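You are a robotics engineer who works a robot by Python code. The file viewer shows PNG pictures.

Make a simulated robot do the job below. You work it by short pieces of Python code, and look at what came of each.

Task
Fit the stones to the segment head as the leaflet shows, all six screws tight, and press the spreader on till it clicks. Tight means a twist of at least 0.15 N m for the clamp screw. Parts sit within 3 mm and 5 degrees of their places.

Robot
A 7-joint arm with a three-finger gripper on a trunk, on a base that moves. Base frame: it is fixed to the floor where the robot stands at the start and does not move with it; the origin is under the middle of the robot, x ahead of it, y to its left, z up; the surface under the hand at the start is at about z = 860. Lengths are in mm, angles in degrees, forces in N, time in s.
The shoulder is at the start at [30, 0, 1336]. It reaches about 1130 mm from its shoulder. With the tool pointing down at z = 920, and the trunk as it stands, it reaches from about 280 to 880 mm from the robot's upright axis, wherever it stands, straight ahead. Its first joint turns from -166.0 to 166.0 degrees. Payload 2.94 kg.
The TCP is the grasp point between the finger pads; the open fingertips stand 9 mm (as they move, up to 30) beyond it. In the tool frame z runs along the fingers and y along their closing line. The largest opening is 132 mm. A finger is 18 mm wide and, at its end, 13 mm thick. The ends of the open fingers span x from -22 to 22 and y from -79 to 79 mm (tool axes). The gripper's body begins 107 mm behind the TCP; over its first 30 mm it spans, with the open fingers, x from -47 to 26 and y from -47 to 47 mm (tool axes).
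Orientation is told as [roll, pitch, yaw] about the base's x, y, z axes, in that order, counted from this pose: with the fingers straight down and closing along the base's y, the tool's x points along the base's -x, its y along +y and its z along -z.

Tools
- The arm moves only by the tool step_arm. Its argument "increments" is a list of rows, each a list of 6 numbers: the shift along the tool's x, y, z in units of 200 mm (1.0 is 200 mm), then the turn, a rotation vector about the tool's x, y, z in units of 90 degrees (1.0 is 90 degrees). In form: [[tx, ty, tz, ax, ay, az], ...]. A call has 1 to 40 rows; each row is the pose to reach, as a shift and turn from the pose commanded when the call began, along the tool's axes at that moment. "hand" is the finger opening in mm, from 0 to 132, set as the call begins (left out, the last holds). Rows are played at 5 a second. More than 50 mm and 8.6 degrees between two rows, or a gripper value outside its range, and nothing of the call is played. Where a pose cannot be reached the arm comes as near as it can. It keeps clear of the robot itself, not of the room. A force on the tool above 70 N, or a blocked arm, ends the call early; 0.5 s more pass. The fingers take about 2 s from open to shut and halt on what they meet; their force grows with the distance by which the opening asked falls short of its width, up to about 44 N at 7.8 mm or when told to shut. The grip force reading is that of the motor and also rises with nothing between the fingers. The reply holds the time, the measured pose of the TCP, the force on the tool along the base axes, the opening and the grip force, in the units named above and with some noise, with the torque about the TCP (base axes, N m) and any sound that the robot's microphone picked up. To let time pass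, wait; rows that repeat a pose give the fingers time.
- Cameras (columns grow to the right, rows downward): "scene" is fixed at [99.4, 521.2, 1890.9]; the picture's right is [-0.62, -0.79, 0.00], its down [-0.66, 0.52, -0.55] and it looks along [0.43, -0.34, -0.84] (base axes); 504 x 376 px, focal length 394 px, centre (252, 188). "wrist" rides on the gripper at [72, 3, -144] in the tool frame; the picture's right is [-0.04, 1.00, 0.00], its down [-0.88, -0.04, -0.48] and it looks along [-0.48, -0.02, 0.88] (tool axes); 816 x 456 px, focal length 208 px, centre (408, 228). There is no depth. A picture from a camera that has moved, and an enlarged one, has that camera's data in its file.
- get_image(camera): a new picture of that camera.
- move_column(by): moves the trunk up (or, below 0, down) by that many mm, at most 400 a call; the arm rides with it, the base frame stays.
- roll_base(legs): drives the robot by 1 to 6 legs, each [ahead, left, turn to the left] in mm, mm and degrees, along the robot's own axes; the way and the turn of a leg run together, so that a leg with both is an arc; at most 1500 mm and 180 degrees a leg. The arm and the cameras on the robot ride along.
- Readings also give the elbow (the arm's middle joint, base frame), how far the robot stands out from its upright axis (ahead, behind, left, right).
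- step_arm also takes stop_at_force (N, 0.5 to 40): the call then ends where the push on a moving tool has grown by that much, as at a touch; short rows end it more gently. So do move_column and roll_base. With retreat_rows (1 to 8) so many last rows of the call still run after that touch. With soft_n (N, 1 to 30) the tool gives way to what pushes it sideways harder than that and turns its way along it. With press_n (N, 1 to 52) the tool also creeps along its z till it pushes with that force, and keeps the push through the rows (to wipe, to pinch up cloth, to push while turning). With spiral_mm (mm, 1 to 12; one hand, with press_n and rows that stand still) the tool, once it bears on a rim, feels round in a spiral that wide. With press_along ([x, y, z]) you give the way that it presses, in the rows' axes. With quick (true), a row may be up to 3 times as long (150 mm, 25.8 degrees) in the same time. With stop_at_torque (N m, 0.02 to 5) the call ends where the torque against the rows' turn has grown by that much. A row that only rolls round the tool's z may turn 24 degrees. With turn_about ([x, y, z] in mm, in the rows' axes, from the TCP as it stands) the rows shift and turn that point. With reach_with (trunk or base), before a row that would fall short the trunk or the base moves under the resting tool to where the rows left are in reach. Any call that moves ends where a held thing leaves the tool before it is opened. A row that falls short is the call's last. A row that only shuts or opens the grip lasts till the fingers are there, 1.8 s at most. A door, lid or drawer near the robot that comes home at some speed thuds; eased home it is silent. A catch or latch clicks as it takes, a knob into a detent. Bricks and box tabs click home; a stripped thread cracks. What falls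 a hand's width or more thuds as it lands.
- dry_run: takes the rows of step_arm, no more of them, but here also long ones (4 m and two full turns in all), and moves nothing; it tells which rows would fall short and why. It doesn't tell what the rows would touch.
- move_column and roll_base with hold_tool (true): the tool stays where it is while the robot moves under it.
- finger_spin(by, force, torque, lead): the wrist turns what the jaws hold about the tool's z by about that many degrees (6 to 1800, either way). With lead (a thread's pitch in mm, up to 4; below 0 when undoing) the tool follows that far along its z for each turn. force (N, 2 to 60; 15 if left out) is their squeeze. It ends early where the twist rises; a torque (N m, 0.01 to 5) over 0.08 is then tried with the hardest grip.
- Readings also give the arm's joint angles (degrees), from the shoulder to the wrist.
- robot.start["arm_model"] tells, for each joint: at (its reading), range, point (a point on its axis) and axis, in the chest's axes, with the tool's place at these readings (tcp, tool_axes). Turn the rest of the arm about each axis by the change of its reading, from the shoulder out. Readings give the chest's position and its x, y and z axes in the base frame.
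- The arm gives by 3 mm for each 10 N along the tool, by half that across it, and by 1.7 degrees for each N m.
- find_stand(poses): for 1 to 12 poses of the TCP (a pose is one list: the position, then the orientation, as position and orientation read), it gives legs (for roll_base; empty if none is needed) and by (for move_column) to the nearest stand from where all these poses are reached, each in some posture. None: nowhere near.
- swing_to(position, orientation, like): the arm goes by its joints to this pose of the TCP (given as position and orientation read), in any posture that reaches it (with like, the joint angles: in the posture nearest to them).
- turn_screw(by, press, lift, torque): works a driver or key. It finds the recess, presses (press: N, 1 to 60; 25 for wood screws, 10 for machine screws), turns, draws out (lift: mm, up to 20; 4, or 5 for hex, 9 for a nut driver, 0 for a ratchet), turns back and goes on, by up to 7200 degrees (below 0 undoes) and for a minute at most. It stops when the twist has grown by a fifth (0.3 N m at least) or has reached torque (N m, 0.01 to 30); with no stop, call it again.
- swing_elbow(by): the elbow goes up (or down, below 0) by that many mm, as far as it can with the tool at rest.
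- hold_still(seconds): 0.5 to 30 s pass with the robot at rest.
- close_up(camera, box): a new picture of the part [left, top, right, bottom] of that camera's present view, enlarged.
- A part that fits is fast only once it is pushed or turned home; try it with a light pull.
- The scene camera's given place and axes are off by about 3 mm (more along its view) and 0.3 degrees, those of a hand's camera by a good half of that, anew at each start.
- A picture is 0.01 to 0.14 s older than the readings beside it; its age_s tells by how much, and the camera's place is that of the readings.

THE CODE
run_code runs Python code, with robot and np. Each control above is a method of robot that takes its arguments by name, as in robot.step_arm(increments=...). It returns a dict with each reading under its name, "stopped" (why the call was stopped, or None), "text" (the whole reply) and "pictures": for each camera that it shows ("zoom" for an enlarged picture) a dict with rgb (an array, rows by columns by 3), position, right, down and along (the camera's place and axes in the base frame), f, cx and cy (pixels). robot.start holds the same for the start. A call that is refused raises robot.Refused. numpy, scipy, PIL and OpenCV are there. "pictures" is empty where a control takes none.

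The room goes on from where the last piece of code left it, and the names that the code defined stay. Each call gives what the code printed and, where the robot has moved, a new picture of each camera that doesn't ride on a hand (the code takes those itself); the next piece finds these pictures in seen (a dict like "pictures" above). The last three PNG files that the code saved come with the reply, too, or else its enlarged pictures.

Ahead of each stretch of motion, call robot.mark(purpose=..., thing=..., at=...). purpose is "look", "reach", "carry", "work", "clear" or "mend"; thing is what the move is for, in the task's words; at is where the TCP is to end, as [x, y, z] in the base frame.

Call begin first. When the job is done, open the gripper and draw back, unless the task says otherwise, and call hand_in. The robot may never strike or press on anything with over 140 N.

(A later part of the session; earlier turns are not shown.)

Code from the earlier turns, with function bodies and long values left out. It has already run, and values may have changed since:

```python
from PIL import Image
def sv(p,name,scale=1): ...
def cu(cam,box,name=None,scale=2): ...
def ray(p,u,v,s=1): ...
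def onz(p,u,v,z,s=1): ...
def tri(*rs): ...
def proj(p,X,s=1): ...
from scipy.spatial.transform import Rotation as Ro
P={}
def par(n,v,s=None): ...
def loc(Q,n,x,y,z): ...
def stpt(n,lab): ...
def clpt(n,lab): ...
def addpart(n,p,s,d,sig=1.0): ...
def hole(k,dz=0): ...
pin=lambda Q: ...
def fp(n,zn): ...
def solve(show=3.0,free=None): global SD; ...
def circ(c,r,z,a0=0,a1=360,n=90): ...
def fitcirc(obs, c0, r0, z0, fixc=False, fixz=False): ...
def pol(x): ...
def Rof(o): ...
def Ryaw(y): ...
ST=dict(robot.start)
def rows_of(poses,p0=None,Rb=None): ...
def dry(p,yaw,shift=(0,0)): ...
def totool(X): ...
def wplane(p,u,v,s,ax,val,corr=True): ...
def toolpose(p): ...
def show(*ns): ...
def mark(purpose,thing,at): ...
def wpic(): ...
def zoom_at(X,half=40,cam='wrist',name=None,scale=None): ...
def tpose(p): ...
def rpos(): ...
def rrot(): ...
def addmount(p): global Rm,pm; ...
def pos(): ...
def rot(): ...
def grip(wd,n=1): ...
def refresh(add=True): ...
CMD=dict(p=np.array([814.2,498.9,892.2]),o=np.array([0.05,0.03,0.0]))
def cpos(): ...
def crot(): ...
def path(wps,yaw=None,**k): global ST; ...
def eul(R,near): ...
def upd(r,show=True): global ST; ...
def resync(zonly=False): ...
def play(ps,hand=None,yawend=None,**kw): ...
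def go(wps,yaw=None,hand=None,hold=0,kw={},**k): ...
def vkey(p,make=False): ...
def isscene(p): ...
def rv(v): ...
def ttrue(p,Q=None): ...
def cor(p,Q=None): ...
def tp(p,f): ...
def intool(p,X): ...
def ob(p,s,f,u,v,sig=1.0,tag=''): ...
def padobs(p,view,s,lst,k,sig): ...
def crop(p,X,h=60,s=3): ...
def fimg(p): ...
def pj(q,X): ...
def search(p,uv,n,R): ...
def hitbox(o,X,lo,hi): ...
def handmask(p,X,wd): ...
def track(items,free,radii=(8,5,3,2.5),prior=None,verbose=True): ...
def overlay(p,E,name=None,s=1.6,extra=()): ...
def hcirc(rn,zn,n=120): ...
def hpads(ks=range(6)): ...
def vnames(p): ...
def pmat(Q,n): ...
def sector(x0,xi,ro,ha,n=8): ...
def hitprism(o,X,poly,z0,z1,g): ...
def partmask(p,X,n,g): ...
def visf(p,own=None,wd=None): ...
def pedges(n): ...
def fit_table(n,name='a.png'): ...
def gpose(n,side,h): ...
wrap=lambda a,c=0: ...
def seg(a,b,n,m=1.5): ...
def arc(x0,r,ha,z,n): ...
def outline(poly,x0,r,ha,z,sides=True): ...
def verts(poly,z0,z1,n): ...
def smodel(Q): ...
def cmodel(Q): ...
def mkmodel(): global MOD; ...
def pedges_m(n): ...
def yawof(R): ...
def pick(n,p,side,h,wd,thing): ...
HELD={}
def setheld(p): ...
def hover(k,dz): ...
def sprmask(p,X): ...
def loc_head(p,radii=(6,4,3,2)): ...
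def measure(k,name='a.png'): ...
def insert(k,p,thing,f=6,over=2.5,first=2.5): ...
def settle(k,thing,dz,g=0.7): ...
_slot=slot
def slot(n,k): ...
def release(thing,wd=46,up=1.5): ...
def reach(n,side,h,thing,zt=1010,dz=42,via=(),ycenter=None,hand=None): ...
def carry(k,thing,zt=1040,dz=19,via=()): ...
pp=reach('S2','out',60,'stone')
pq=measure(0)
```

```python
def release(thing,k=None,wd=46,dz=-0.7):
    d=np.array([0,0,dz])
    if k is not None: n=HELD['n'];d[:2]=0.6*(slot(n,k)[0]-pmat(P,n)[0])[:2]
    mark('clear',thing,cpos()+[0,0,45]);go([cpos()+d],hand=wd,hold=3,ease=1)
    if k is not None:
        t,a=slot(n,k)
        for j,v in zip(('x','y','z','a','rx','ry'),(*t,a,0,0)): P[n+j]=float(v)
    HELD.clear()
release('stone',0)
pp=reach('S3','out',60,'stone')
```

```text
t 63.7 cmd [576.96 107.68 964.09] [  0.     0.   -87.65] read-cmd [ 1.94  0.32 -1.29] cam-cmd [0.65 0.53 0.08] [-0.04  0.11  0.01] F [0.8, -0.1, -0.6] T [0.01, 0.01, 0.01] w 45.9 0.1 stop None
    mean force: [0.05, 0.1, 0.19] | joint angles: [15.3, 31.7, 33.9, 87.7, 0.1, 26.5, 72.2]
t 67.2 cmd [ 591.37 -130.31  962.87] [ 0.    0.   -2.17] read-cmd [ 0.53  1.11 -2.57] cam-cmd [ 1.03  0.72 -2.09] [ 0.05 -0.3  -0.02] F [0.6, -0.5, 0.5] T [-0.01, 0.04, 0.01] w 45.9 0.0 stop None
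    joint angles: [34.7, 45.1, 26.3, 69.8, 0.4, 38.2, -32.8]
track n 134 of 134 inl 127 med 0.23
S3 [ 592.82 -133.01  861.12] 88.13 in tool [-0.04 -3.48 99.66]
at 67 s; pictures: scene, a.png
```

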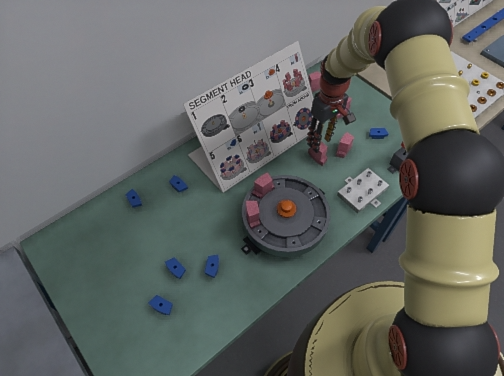

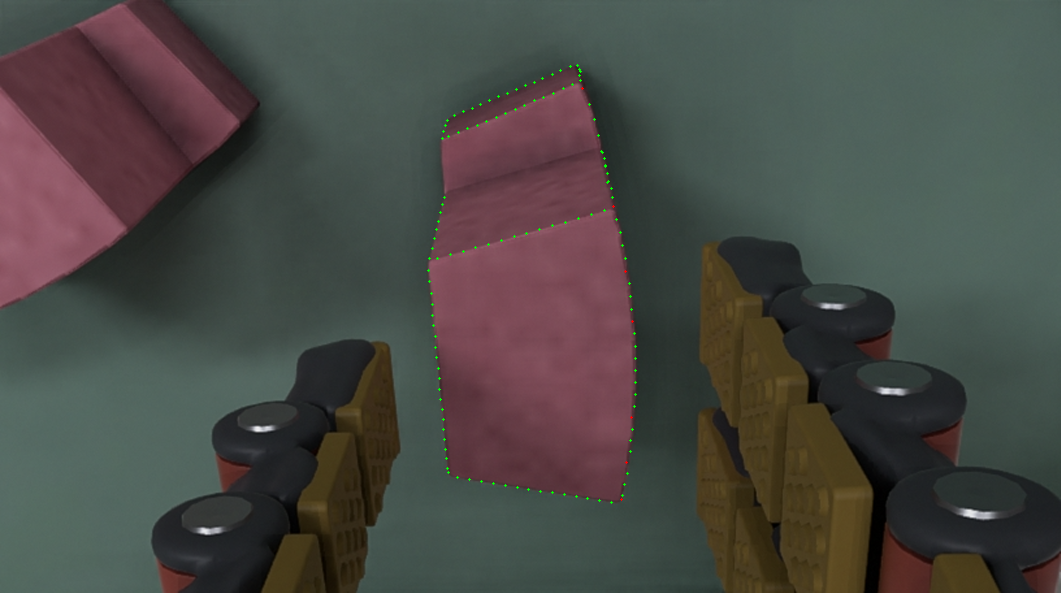

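```python
pick('S3',pp,'out',60,22,'stone')
pq=carry(2,'stone',zt=1035)
```

```text
grasp shift [  0.48  -1.72 -39.66] 0.31
t 68.7 cmd [ 591.85 -132.03  923.21] [ 0.    0.   -1.86] read-cmd [ 0.95  1.13 -1.81] cam-cmd [ 1.72  0.7  -1.48] [ 0.22 -0.2   0.15] F [1.0, 0.7, 0.2] T [0.0, -0.02, 0.0] w 45.9 0.0 stop None
    joint angles: [34.8, 49.2, 26.7, 67.3, 0.4, 36.3, -33.4]
t 70.0 cmd [ 591.85 -132.03  923.21] [ 0.    0.   -1.86] read-cmd [ 0.45  1.43 -1.91] cam-cmd [ 1.14  1.09 -1.58] [ 0.25 -0.13  0.14] F [0.8, -0.3, -0.1] T [0.04, -0.02, 0.03] w 31.6 39.2 stop None
    mean force: [-0.07, 0.0, -0.15] | joint angles: [34.8, 49.2, 26.7, 67.4, 0.4, 36.4, -33.4]
t 73.9 cmd [429.59 186.44 982.4 ] [ 0.    0.   31.94] read-cmd [-0.39 -0.24 -2.1 ] cam-cmd [-0.2  -0.12 -2.38] [-0.15  0.05  0.08] F [-0.1, -0.1, -1.9] T [0.01, 0.01, 0.01] w 31.6 38.8 stop None
    joint angles: [10.1, 13.6, 44.0, 108.8, -0.5, 13.3, -41.6]
track n 232 of 236 inl 221 med 0.18
track n 104 of 104 inl 93 med 0.19
true-cmd [-0.66  0.33 -2.28] [-0.12  0.04  0.06] in tool [ 0.05 -1.79 60.2 ]
to go: radial -0.41 tang -0.48 down 16.52 yaw -0.08 tilt 0.22 0.04 sd [0.08, 0.07, 0.16, 0.12, 0.07, 0.09]
at 74 s; pictures: scene, a.png
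```

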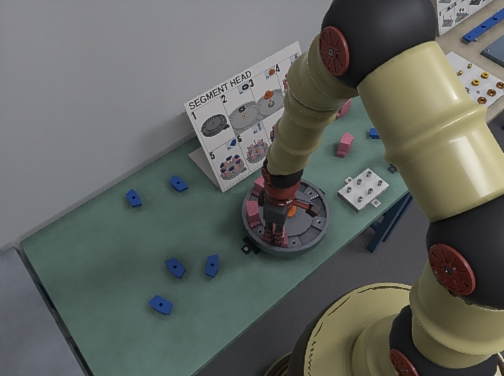

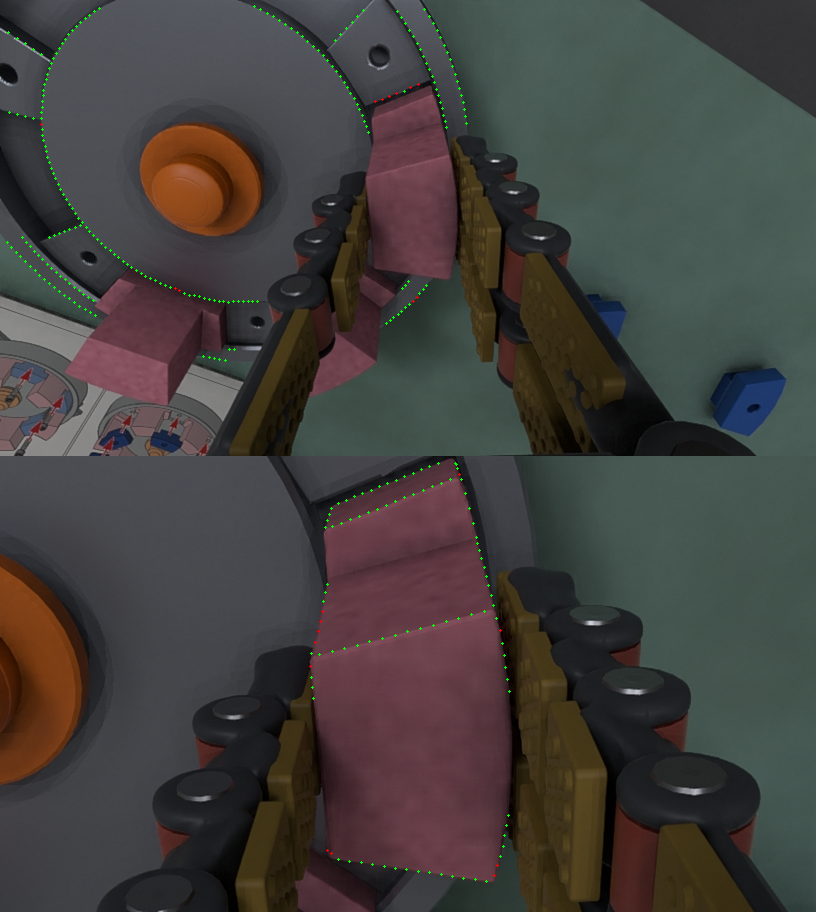

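```python
insert(2,pq,'stone',first=1.5);pq=measure(2)
```

```text
t 75.7 cmd [430.21 186.34 963.38] [ 0.    0.   31.86] read-cmd [-1.41 -0.14  0.32] cam-cmd [-2.14  0.6   0.4 ] [-0.22  0.08  0.11] F [0.5, -0.7, -1.0] T [0.0, -0.05, 0.0] w 31.6 39.3 stop stopped in row 6: the force on the tool changed by as much as was asked; the commanded pose now lies on the row's line, as far along as the tool got
    joint angles: [10.1, 15.4, 45.0, 107.7, -0.8, 11.5, -41.2] | stopped in row 6: the force on the tool changed by as much as was asked; the commanded pose now lies on the row's line, as far along as the tool got
    resync [430.21 186.34 963.74]
sank 18.7 of 16.5
track n 214 of 214 inl 206 med 0.15
track n 95 of 104 inl 78 med 0.3
true-cmd [-1.9   0.33 -0.19] [-0.22  0.07  0.16] in tool [-0.16 -1.72 60.14]
to go: radial -0.63 tang -0.88 down 0.01 yaw -0.19 tilt -0.04 0.13 sd [0.1, 0.1, 0.18, 0.16, 0.09, 0.1]
at 76 s; pictures: scene, a.png
```

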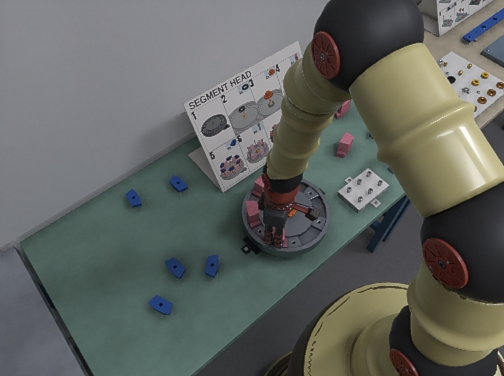

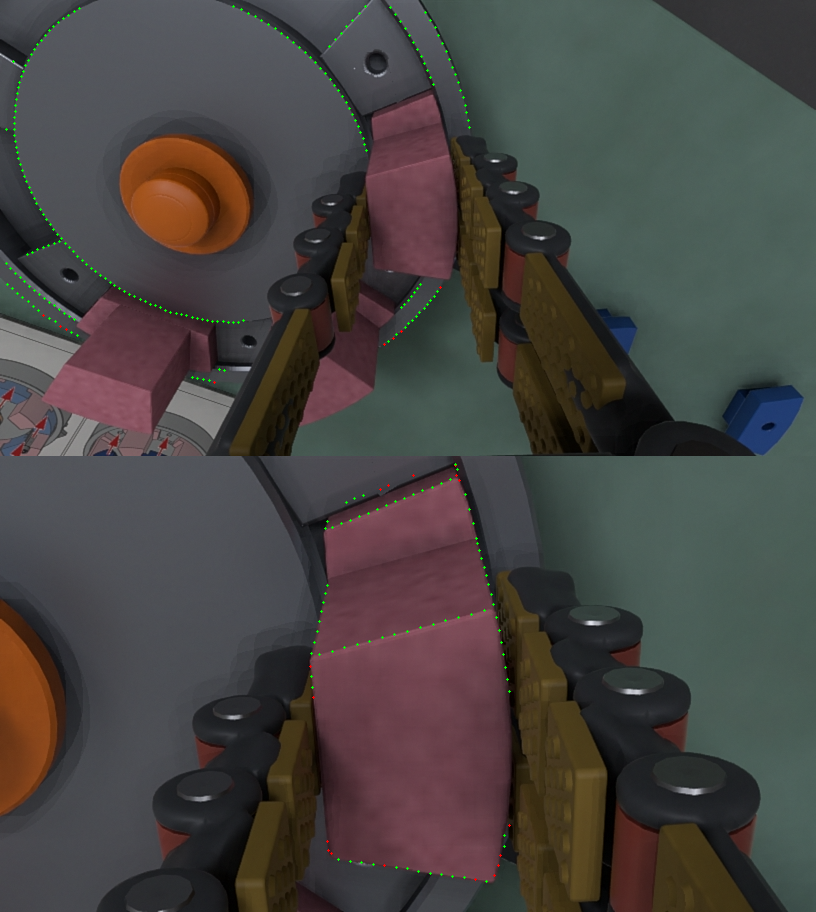

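```python
release('stone',2,dz=0)
pp=reach('S4','in',60,'stone')
```

```text
t 77.3 cmd [430.21 186.34 963.74] [ 0.    0.   31.86] read-cmd [-1.01  0.26  0.06] cam-cmd [-0.92 -0.06  0.02] [-0.24  0.18  0.1 ] F [0.0, 0.1, -0.1] T [-0.01, -0.02, -0.02] w 46.2 0.1 stop None
    mean force: [0.4, -0.18, -0.09] | joint angles: [10.0, 15.5, 45.0, 107.6, -1.0, 11.7, -41.1]
t 81.7 cmd [ 559.33 -217.92  962.87] [  0.     0.   107.93] read-cmd [0.27 1.82 1.53] cam-cmd [-1.14 -0.22  1.21] [-0.25  0.26 -0.04] F [-0.3, 0.5, 0.3] T [0.02, 0.06, 0.01] w 46.2 0.1 stop None
    joint angles: [42.0, 48.1, 25.2, 64.2, 0.3, 41.8, -150.1]
track n 130 of 130 inl 117 med 0.19
S4 [ 557.89 -220.59  861.4 ] 17.97 in tool [  1.77   1.5  102.68]
at 82 s; pictures: scene, a.png
```

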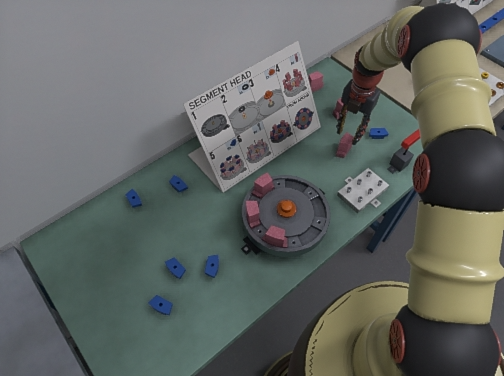

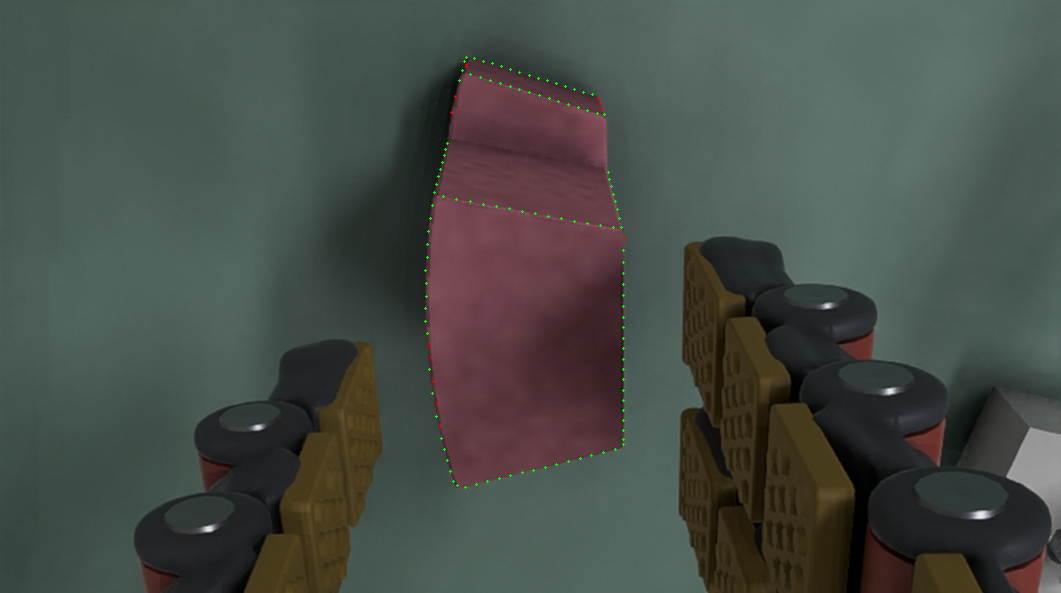

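```python
pick('S4',pp,'in',60,22,'stone')
pq=carry(5,'stone',zt=1010,dz=20)
```

```text
grasp shift [  1.31  -1.92 -42.68] 0.08
t 83.2 cmd [ 560.64 -219.85  920.19] [  0.     0.   108.01] read-cmd [ 1.16 -0.85  0.41] cam-cmd [-0.25 -0.7   0.91] [-0.19  0.07 -0.09] F [-0.5, 0.2, 0.4] T [-0.01, -0.02, -0.02] w 46.2 0.2 stop None
    joint angles: [42.0, 52.8, 25.3, 61.1, 0.3, 40.2, -150.2]
t 84.3 cmd [ 560.64 -219.85  920.19] [  0.     0.   108.01] read-cmd [ 0.66 -0.75  0.31] cam-cmd [-0.82 -0.66  0.88] [-0.16 -0.   -0.09] F [-0.2, 0.2, 0.3] T [0.01, -0.02, 0.03] w 31.6 39.8 stop None
    mean force: [0.03, -0.11, 0.06] | joint angles: [42.0, 52.8, 25.3, 61.1, 0.3, 40.3, -150.2]
t 88.0 cmd [531.66  22.73 983.4 ] [ 0.    0.   31.94] read-cmd [0.44 0.57 2.  ] cam-cmd [-0.63  0.93  2.2 ] [ 0.07 -0.12  0.34] F [-0.4, -0.2, -2.2] T [0.02, 0.0, -0.02] w 31.6 39.5 stop None
    joint angles: [25.1, 26.7, 36.5, 89.1, 0.4, 27.4, -57.7]
track n 180 of 181 inl 162 med 0.16
track n 88 of 88 inl 82 med 0.17
true-cmd [0.08 1.2  2.15] [ 0.02 -0.16  0.33] in tool [-0.88  1.58 59.82]
to go: radial 0.87 tang -1.73 down 22.33 yaw -0.34 tilt 0.14 0.17 sd [0.06, 0.11, 0.16, 0.12, 0.07, 0.11]
at 88 s; pictures: scene, a.png
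```

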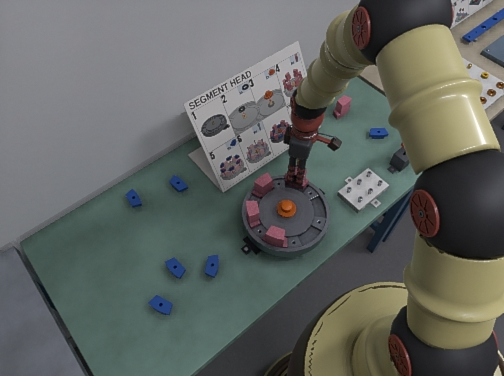

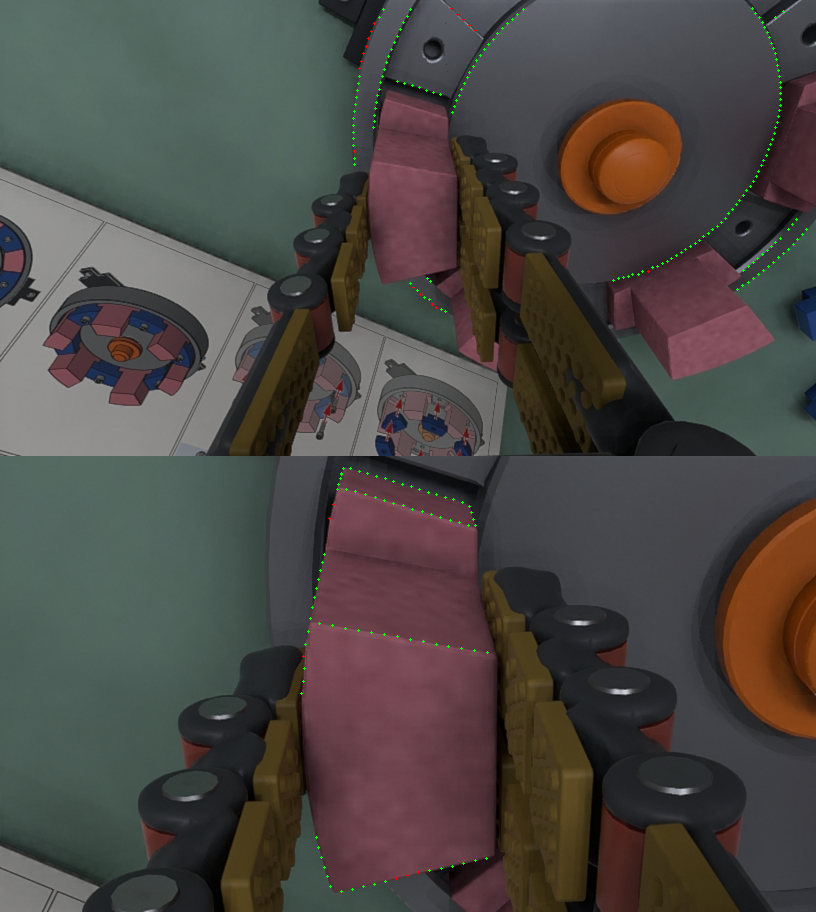

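```python
insert(5,pq,'stone',first=3);pq=measure(5)
```

```text
t 90.3 cmd [530.65  21.08 958.57] [ 0.   0.  31.6] read-cmd [0.45 0.72 3.83] cam-cmd [-0.6   0.58  4.24] [-0.09 -0.05  0.15] F [2.2, -0.2, -1.1] T [-0.06, -0.03, -0.01] w 31.6 39.7 stop stopped in row 8: the force on the tool changed by as much as was asked; the commanded pose now lies on the row's line, as far along as the tool got
    joint angles: [25.3, 28.8, 37.3, 88.0, 0.3, 25.5, -57.3] | stopped in row 8: the force on the tool changed by as much as was asked; the commanded pose now lies on the row's line, as far along as the tool got
    resync [530.65  21.08 962.61]
sank 20.8 of 22.3
track n 152 of 154 inl 139 med 0.14
track n 68 of 84 inl 55 med 0.35
true-cmd [-0.75  1.22  0.82] [-0.04 -0.11  0.05] in tool [ 2.4   2.29 58.02]
to go: radial 1.12 tang 4.01 down 2.00 yaw 0.54 tilt -2.09 0.64 sd [0.11, 0.14, 0.24, 0.14, 0.11, 0.14]
at 90 s; pictures: scene, a.png
```

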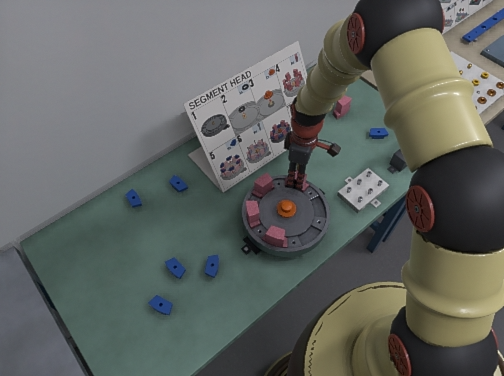

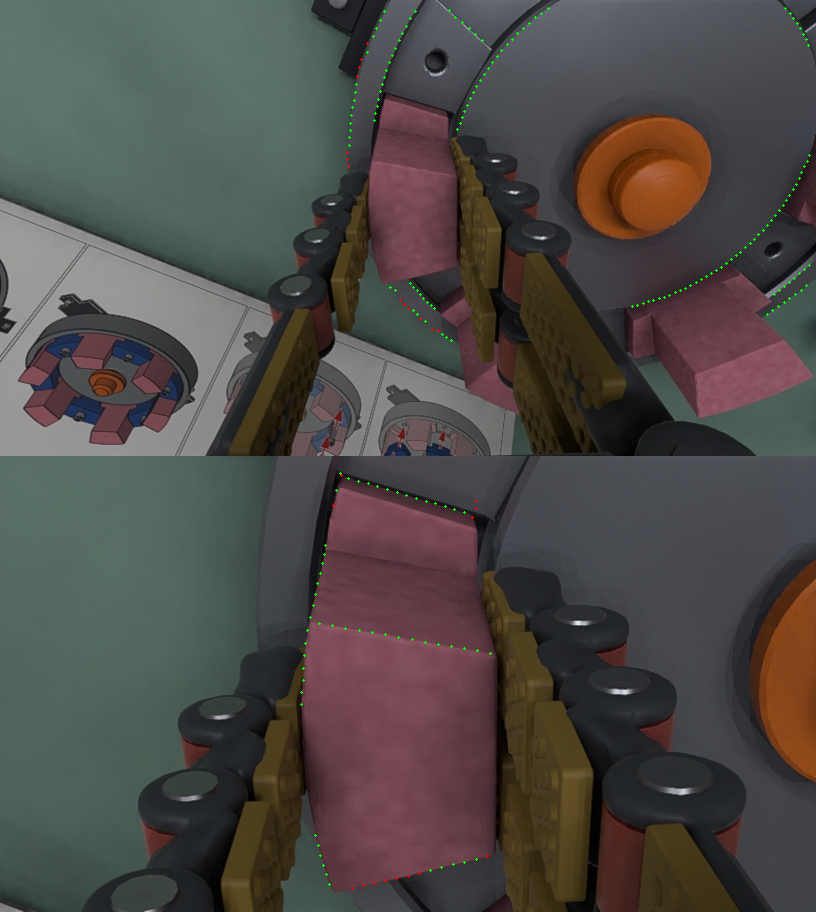

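```python
def storeheld(p):
    n=HELD['n'];o,R=ttrue(p);t,Rp=pmat(P,n);HELD['rel']=(R.T@(t-o),R.T@Rp)
_setheld=setheld
def setheld(p):
    if 'rel' not in HELD: return _setheld(p)
    n=HELD['n'];o,R=ttrue(p);t=o+R@HELD['rel'][0];Rp=R@HELD['rel'][1];a=np.degrees(np.arctan2(Rp[1,0],Rp[0,0]))
    e=np.degrees(Ro.from_matrix(Ro.from_euler('z',-a,degrees=True).as_matrix()@Rp).as_rotvec())
    for k,v in zip(('x','y','z','a','rx','ry'),(*t,a,e[0],e[1])): P[n+k]=float(v)
def measure(k,name='a.png'):
    n=HELD['n'];t,a=slot(n,k);again='rel' in HELD
    ph=cu('wrist',[408-188,100,408+188,310]);E=loc_head(ph);setheld(ph)
    tt,_=pmat(P,n);p=zoom_at(tt+[0,0,30 if n[0]=='S' else 10],48 if n[0]=='S' else 40)
    fr=[n+j for j in ('x','y','z','a','rx','ry')];pr={m:(P[m],s) for m,s in zip(fr,(.2,.2,.15,.2,.1,.1) if again else (2,2,0.8,2,0.7,0.7))}
    E2=track([(p,pedges(n),visf(p,n))],fr,radii=(2.5,2) if again else (10,6,4,2.5,2),prior=pr)
    if not again: storeheld(p)
    tt,R=pmat(P,n);u=np.array([np.cos(np.radians(a)),np.sin(np.radians(a)),0]);d=t-tt
    print('true-cmd',ttrue(p)[0]-cpos(),eul(ttrue(p)[1],CMD['o'][2])-CMD['o'],'in tool',intool(p,tt))
    print('to go: radial %.2f tang %.2f down %.2f yaw %.2f tilt %.2f %.2f'%(d@u,d@np.cross([0,0,1],u),-d[2],wrap(a-P[n+'a']),P[n+'rx'],P[n+'ry']))
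    i1=overlay(ph,E,None,1.0);i2=overlay(p,E2,None,1.0)
    if name: Image.fromarray(np.vstack([i1,i2])).save(name)
    return p
del P['S4rx'],P['S4ry']
HELD['rel']=(np.array([-0.88,1.58,59.82]),np.array([[0,-1.,0],[-1,0,0],[0,0,-1]]))
setheld(pq);print(P['S4a']);pq=measure(5)
```

```text
-58.35016234732025
track n 200 of 201 inl 190 med 0.12
track n 72 of 88 inl 66 med 0.21
true-cmd [-0.74  1.19  0.86] [-0.05 -0.1   0.03] in tool [-0.89  1.47 59.88]
to go: radial 0.24 tang 0.73 down 0.18 yaw 0.33 tilt 0.12 0.02
at 90 s; pictures: a.png
```

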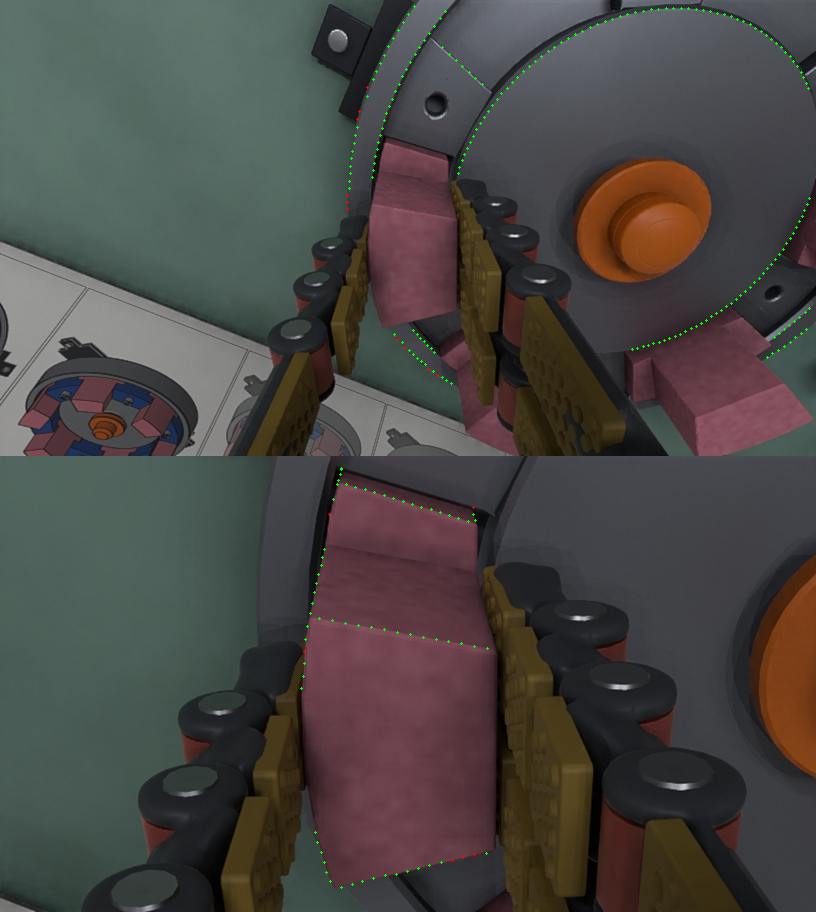

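```python
def roll(legs):
    b0=np.array(ST['robot x, y, heading']);r=robot.roll_base(legs=legs);CMD['p']=CMD['p']+np.r_[np.sum(legs,0)[:2],0];upd(r);resync();print(r['robot x, y, heading'],cpos(),CMD['o']);return r
release('stone',5,dz=0)
go([cpos()+[0,0,60]],yaw=40)
mark('reach','stone',cpos()+[0,-390,0]);roll([[0,-390,0]])
print(dry([840,-340,921],81),dry([840,-340,1010],81))
pw=zoom_at([840,-340,900],60,name='a.png')
```

```text
t 91.6 cmd [530.65  21.08 962.61] [ 0.   0.  31.6] read-cmd [0.15 1.82 0.79] cam-cmd [-1.12  0.92  0.37] [-0.01 -0.02  0.15] F [-0.8, 0.4, 0.5] T [-0.02, -0.02, -0.04] w 45.9 0.0 stop None
    mean force: [0.27, -0.17, -0.11] | joint angles: [25.3, 28.8, 37.3, 88.0, 0.3, 25.6, -57.4]
t 92.9 cmd [ 530.65   21.08 1022.61] [ 0.  0. 40.] read-cmd [ 1.05  0.62 -1.21] cam-cmd [-0.87 -0.35 -0.59] [-0.01 -0.14 -0.04] F [0.7, 0.5, 0.9] T [0.03, -0.03, 0.0] w 45.9 0.0 stop None
    joint angles: [25.4, 23.1, 35.3, 90.8, 0.6, 30.4, -65.9]
t 95.6 cmd [ 530.65 -368.92 1022.61] [ 0.  0. 40.] read-cmd [2.55 4.12 0.79] cam-cmd [2.28 4.75 0.5 ] [-0.15 -0.12  0.27] F [0.1, -1.3, 0.1] T [-0.02, 0.02, -0.03] w 45.9 0.1 stop None
    joint angles: [25.2, 23.0, 35.3, 90.9, 0.5, 30.4, -65.6]
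[5.0, -132.4, 0.3] [ 533.07 -364.49 1023.25] [-0.13 -0.16 40.19]
every row is in reach every row is in reach
at 96 s; pictures: scene, a.png
```

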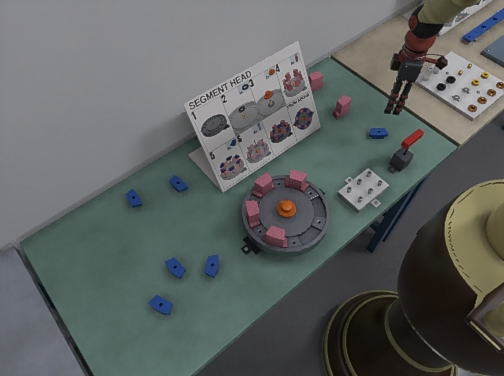

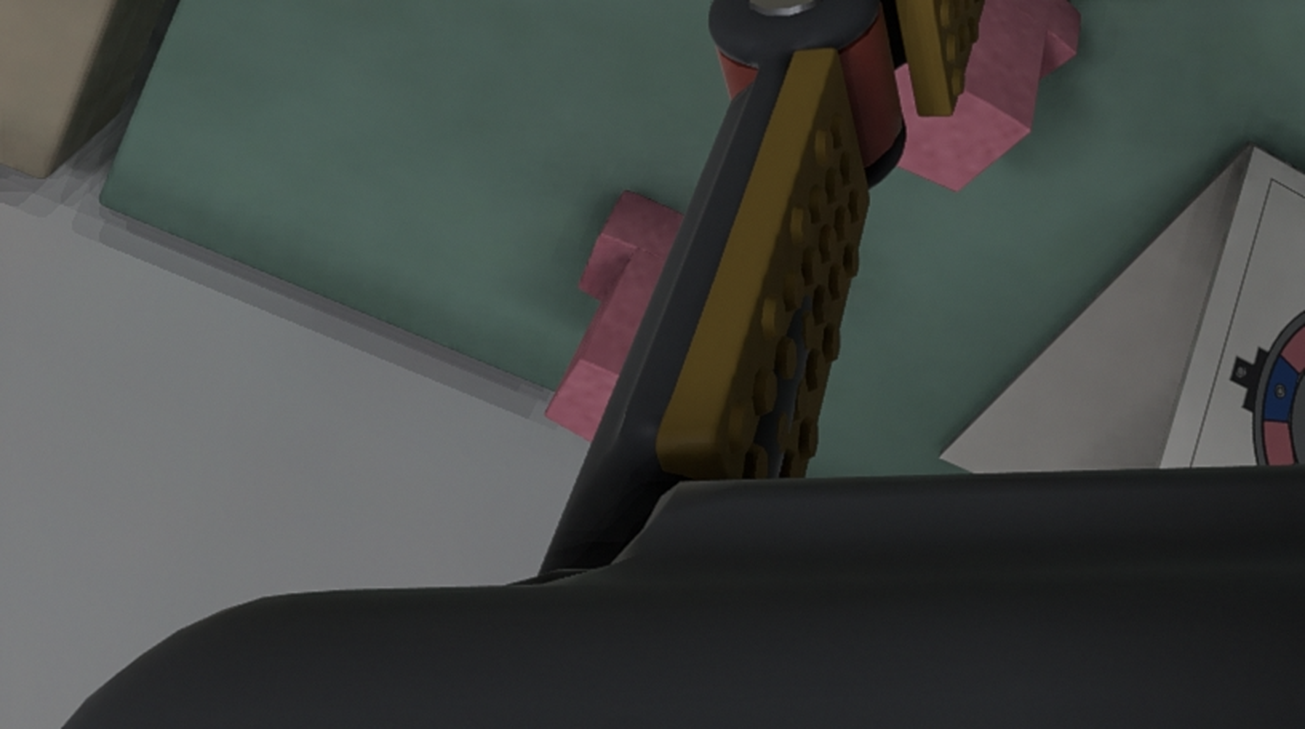

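```python
CMD['o'][:2]=0
def reach(n,side,h,thing,zt=1010,dz=42,via=(),ycenter=None,hand=None):
    g,y=gpose(n,side,h);g=g+[0,0,dz];mark('reach',thing,g);c=cpos()
    az=np.degrees(np.arctan2(g[1]-ST['robot x, y, heading'][1],g[0]-ST['robot x, y, heading'][0]))
    w=([[c[0],c[1],zt]] if zt>c[2]+3 else [])+[*via,[g[0],g[1],max(g[2]+25,min(zt,c[2]+60))],g]
    go(w,yaw=wrap(y,az if ycenter is None else ycenter),rnd=30,hold=1,turn=(0.1 if len(w)>2 else 0,0.9),hand=hand)
    return fit_table(n)
pp=reach('S5','out',60,'stone',zt=1000)
```

```text
t 98.8 cmd [ 686.24 -332.6   962.87] [ 0.    0.   96.06] read-cmd [ 0.36 -3.   -0.07] cam-cmd [-0.6  -2.98 -0.25] [-0.27 -0.12  0.3 ] F [0.4, 0.2, -0.2] T [-0.01, 0.01, 0.03] w 45.9 0.0 stop None
    joint angles: [17.5, 44.5, 28.0, 67.8, 0.6, 39.1, -114.0]
track n 133 of 133 inl 114 med 0.19
S5 [ 687.97 -333.91  861.25] -174.06 in tool [ -1.2   -2.02 101.37]
at 99 s; pictures: scene, a.png
```

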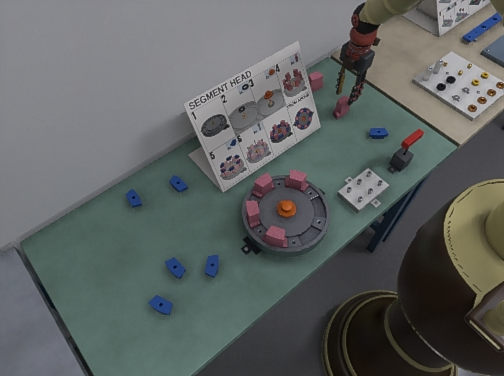

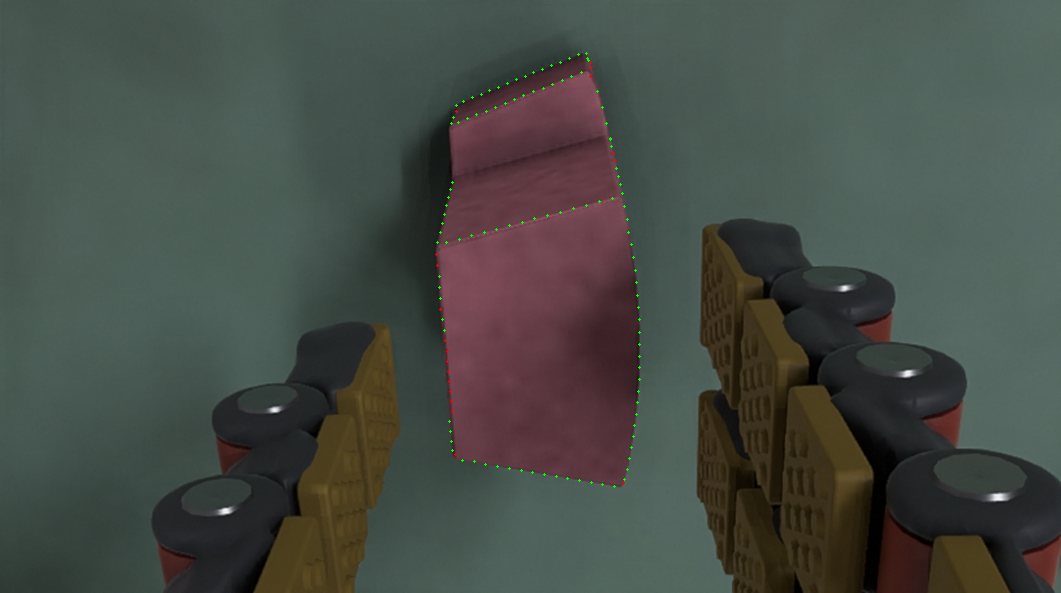

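```python
_measure=measure
LOG=[]
def measure(k,name='a.png'):
    p=_measure(k,name);LOG.append((HELD['n'],cpos(),CMD['o'].copy(),p,cu('wrist',[408-188,100,408+188,310])));return p
pick('S5',pp,'out',60,22,'stone');CMD['p'][1]-=2
pq=carry(4,'stone',zt=1035,dz=20)
```

```text
grasp shift [  0.64   1.5  -41.36] -0.42
t 100.2 cmd [ 686.88 -331.1   921.51] [ 0.    0.   95.64] read-cmd [-0.38 -2.5  -1.81] cam-cmd [-0.84 -1.58 -1.85] [-0.22 -0.23  0.05] F [0.6, 0.2, 0.4] T [0.02, -0.05, 0.01] w 45.9 0.0 stop None
    joint angles: [17.3, 48.6, 28.6, 65.6, 0.6, 36.8, -113.4]
t 101.6 cmd [ 686.88 -331.1   921.51] [ 0.    0.   95.64] read-cmd [-0.08 -2.5  -1.51] cam-cmd [-0.49 -1.69 -1.49] [-0.19 -0.28  0.04] F [0.8, -0.5, 0.3] T [0.01, 0.03, 0.03] w 31.3 39.6 stop None
    mean force: [0.24, -0.24, 0.07] | joint angles: [17.3, 48.7, 28.5, 65.5, 0.7, 36.9, -113.4]
t 106.2 cmd [435.26  19.46 983.4 ] [  0.     0.   151.94] read-cmd [ 0.24  1.14 -2.  ] cam-cmd [-1.75  0.25 -2.95] [-0.07  0.02  0.17] F [0.4, -0.4, -1.6] T [0.0, 0.04, -0.01] w 31.3 38.9 stop None
    joint angles: [-20.5, 14.4, 44.6, 104.4, 0.4, 16.3, -131.8]
track n 217 of 232 inl 207 med 0.12
track n 99 of 101 inl 88 med 0.24
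true-cmd [-1.02  1.6  -1.76] [-0.13 -0.    0.16] in tool [ 0.63 -1.47 59.17]
to go: radial 0.84 tang 1.03 down 19.07 yaw -0.17 tilt 0.67 -0.09
at 106 s; pictures: scene, a.png
```

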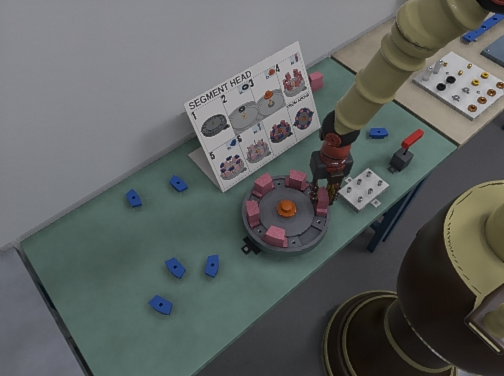

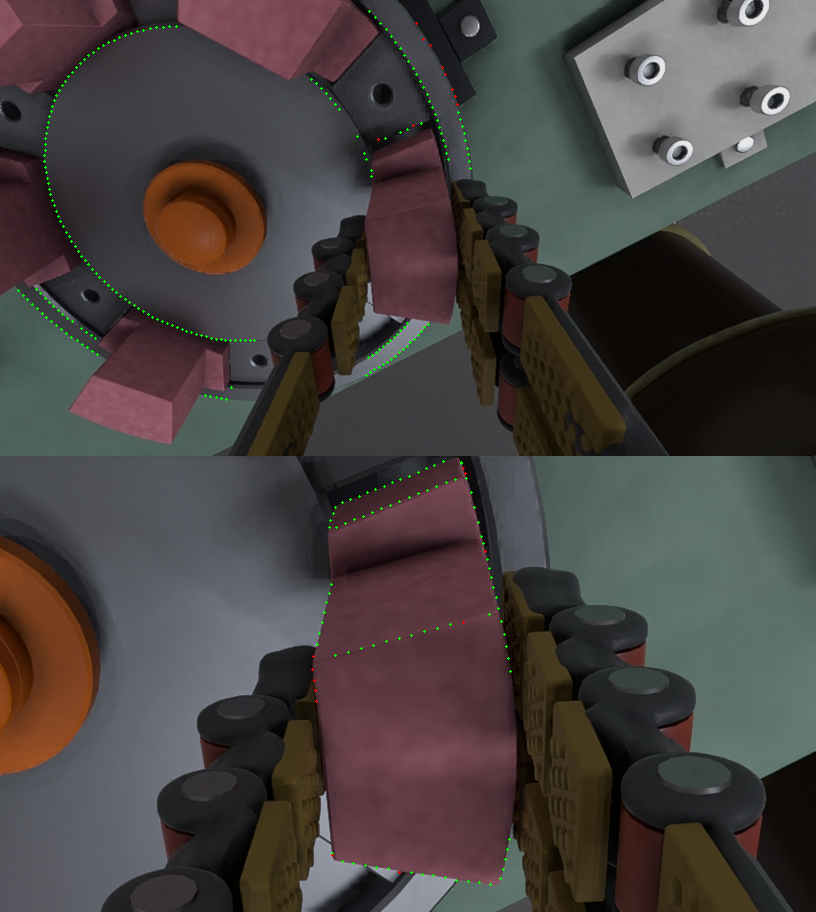

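```python
def insert(k,p,thing,f=6,over=2.5,first=2.5,bias=(-0.4,-0.3)):
    n=HELD['n'];t,a=slot(n,k);tt,_=pmat(P,n);d=t-tt+crot()@[*bias,0];c=cpos();dy=wrap(a-P[n+'a']);tg=c+d
    mark('carry',thing,tg)
    r=go([[tg[0],tg[1],c[2]-first],tg-[0,0,over]],yaw=CMD['o'][2]+dy,rnd=1.5,turn=(0,0.15),vmax=4.5,ease=1.5,kw=dict(stop_at_force=f))
insert(4,pq,'stone');pq=measure(4)
```

```text
t 107.8 cmd [435.56  18.69 961.83] [  0.     0.   151.77] read-cmd [ 1.84 -0.39  0.77] cam-cmd [-0.41  0.13  0.14] [-0.13 -0.14  0.25] F [-1.8, 0.3, 4.0] T [0.06, 0.06, 0.05] w 31.3 39.3 stop None
    joint angles: [-20.2, 16.7, 45.6, 102.9, 1.0, 14.7, -132.7]
track n 218 of 225 inl 209 med 0.12
track n 88 of 100 inl 75 med 0.3
true-cmd [-0.64  0.68  0.63] [-0.11 -0.21  0.26] in tool [ 0.61 -1.46 59.2 ]
to go: radial -0.36 tang -0.12 down -0.14 yaw -0.18 tilt 0.46 -0.15
at 108 s; pictures: scene, a.png
```

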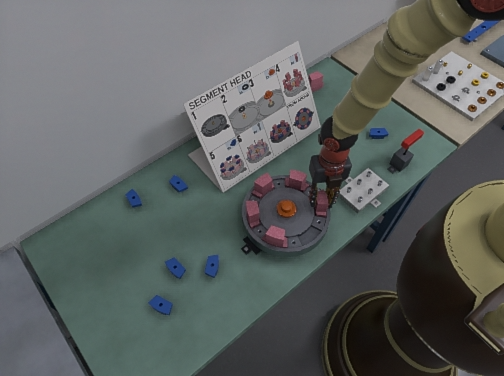

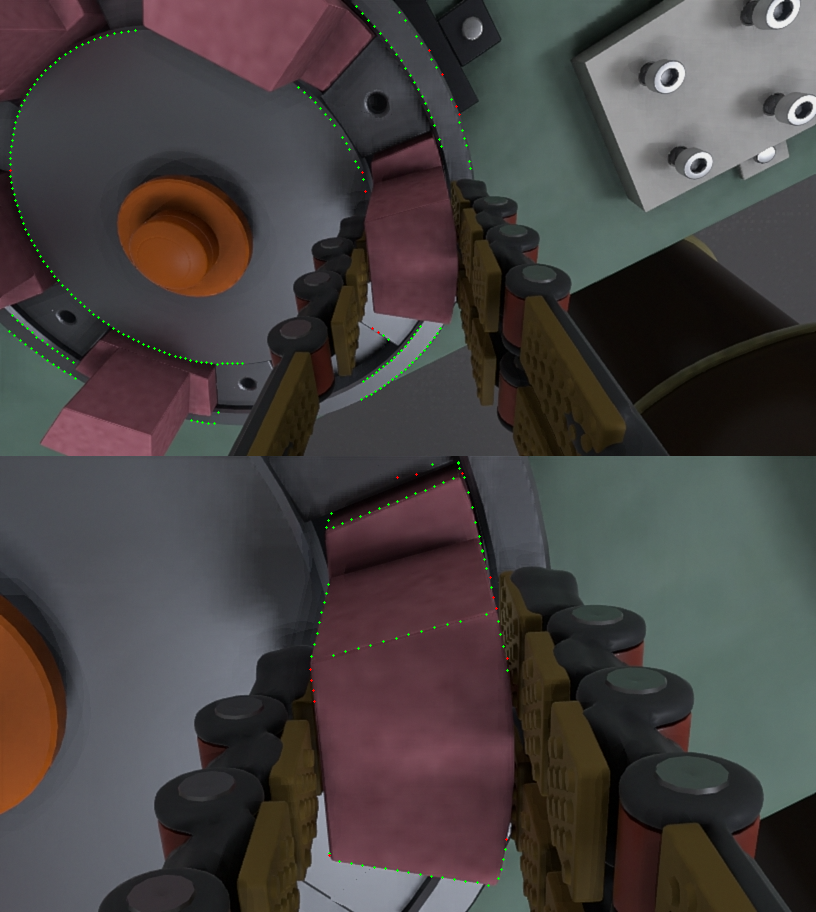

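```python
release('stone',4,dz=0.8)
pp=reach('S6','out',60,'stone',zt=1010,via=[[620,-335,1005]])
```

```text
t 109.6 cmd [435.6   18.92 962.63] [  0.     0.   151.77] read-cmd [ 1.6  -1.12 -0.23] cam-cmd [-2.01 -1.27  0.6 ] [ 0.04 -0.21  0.23] F [0.3, 0.6, 0.0] T [0.02, -0.04, 0.0] w 46.0 0.2 stop None
    mean force: [0.05, -0.03, 0.03] | joint angles: [-20.2, 16.7, 45.6, 102.9, 0.7, 14.8, -132.3]
t 114.1 cmd [ 837.16 -340.98  962.87] [ 0.    0.   80.94] read-cmd [ 2.44 -3.62  0.73] cam-cmd [ 1.38 -3.09  0.  ] [-0.23  0.02  0.17] F [0.2, 0.2, 0.1] T [0.03, 0.01, -0.06] w 46.0 0.1 stop None
    joint angles: [14.9, 72.9, 10.2, 34.3, 0.1, 61.9, -95.8]
track n 130 of 131 inl 110 med 0.13
S6 [ 837.97 -341.41  861.34] 170.57 in tool [ -2.58   1.38 101.52]
at 114 s; pictures: scene, a.png
```

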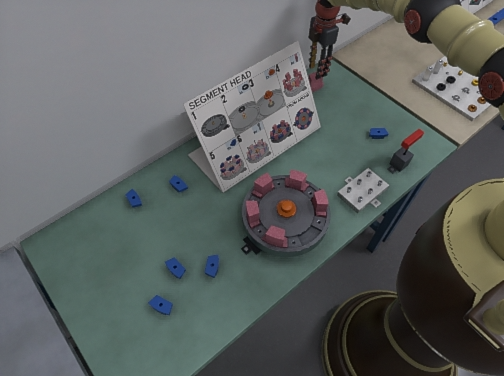

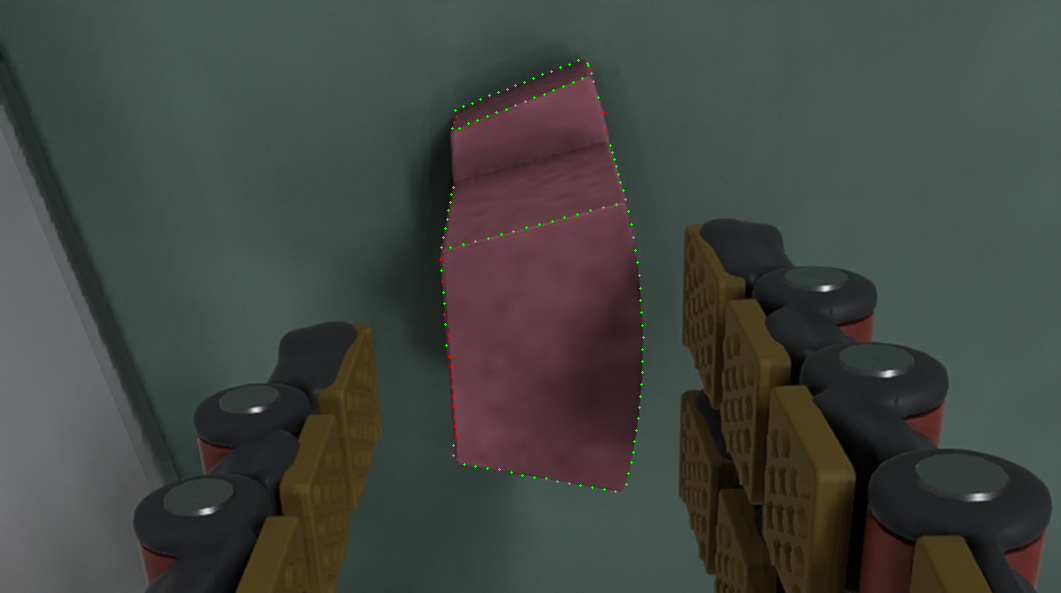

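```python
pick('S6',pp,'out',60,22,'stone')
g,y=hover(3,20);c=cpos();mark('carry','stone',g)
go([[c[0],c[1],965],[620,-330,1035],[g[0],g[1],1040],g],yaw=wrap(y,30),rnd=35,hold=1,turn=(0.3,0.85))
pq=measure(3)
```

```text
grasp shift [ -2.24   2.94 -41.53] -0.54
t 116.3 cmd [ 834.92 -338.04  921.34] [ 0.   0.  80.4] read-cmd [-0.12 -0.96 -0.34] cam-cmd [-1.15 -1.17  0.49] [-0.21 -0.04  0.27] F [0.8, 0.1, 0.5] T [0.0, 0.01, -0.01] w 46.0 0.0 stop None
    joint angles: [14.6, 75.9, 10.8, 33.3, 0.1, 59.4, -95.1]
t 117.8 cmd [ 834.92 -338.04  921.34] [ 0.   0.  80.4] read-cmd [ 0.08 -0.86 -0.04] cam-cmd [-0.99 -1.04  0.82] [-0.14 -0.09  0.27] F [1.1, 0.2, 0.4] T [0.0, 0.01, 0.01] w 31.5 39.0 stop None
    mean force: [0.38, 0.09, 0.46] | joint angles: [14.6, 75.9, 10.7, 33.3, 0.2, 59.6, -95.1]
t 123.2 cmd [384.22 101.32 983.4 ] [ 0.    0.   91.94] read-cmd [ 1.68 -1.42 -0.  ] cam-cmd [-0.76 -1.04 -0.34] [-0.07 -0.08 -0.03] F [0.9, 0.6, -2.1] T [0.02, 0.03, -0.04] w 31.5 39.4 stop None
    joint angles: [-33.1, 12.4, 46.6, 104.5, 0.0, 16.2, -58.6]
track n 213 of 213 inl 207 med 0.18
track n 95 of 95 inl 86 med 0.23
true-cmd [ 0.67 -0.87 -0.35] [-0.16 -0.07  0.04] in tool [ 1.91 -1.18 60.12]
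to go: radial 0.29 tang -2.73 down 19.53 yaw -0.01 tilt 0.03 -0.17
at 123 s; pictures: scene, a.png
```

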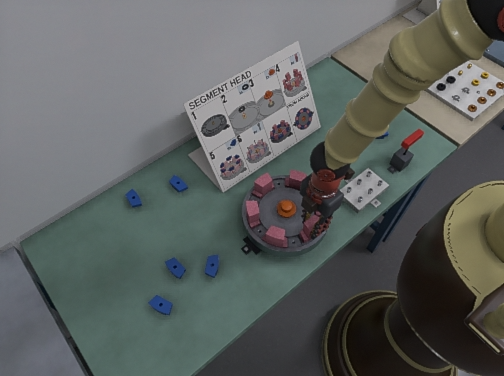

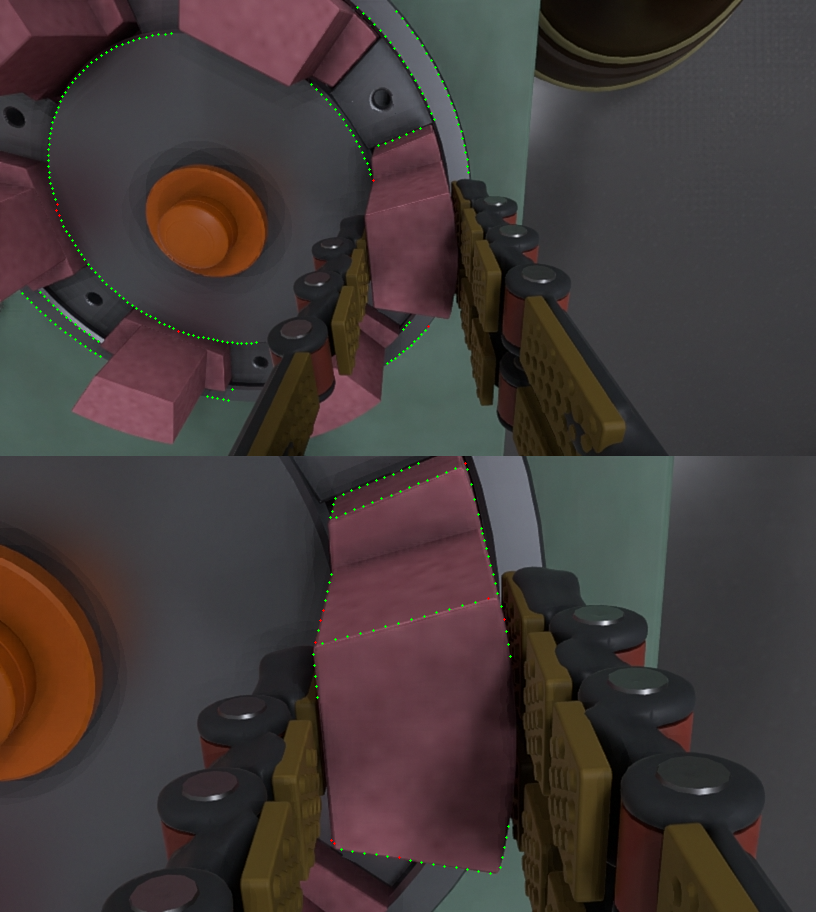

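```python
pq=measure(3,None)
insert(3,pq,'stone',first=3);pq=measure(3)
```

```text
track n 210 of 210 inl 204 med 0.17
track n 101 of 101 inl 87 med 0.19
true-cmd [ 0.66 -0.75 -0.32] [-0.15 -0.06 -0.02] in tool [ 1.9  -1.18 60.12]
to go: radial 0.28 tang -2.62 down 19.57 yaw 0.04 tilt 0.04 -0.18
t 124.8 cmd [384.14 104.34 961.34] [ 0.    0.   91.98] read-cmd [ 0.76 -1.14 10.86] cam-cmd [-0.97 -0.04 11.24] [-0.2  -0.01 -0.04] F [0.3, 0.7, -2.3] T [-0.01, -0.01, 0.0] w 31.5 39.5 stop stopped in row 6: the force on the tool changed by as much as was asked; the commanded pose now lies on the row's line, as far along as the tool got
    joint angles: [-33.6, 13.7, 47.2, 103.6, -0.1, 15.2, -58.0] | stopped in row 6: the force on the tool changed by as much as was asked; the commanded pose now lies on the row's line, as far along as the tool got
    resync [384.14 104.34 972.39]
track n 215 of 216 inl 209 med 0.16
track n 101 of 101 inl 84 med 0.22
true-cmd [-0.3  -0.02 -0.09] [-0.2   0.02 -0.1 ] in tool [ 1.89 -1.15 60.14]
to go: radial -0.63 tang 1.11 down 8.76 yaw 0.06 tilt 0.11 -0.13
at 125 s; pictures: scene, a.png
```

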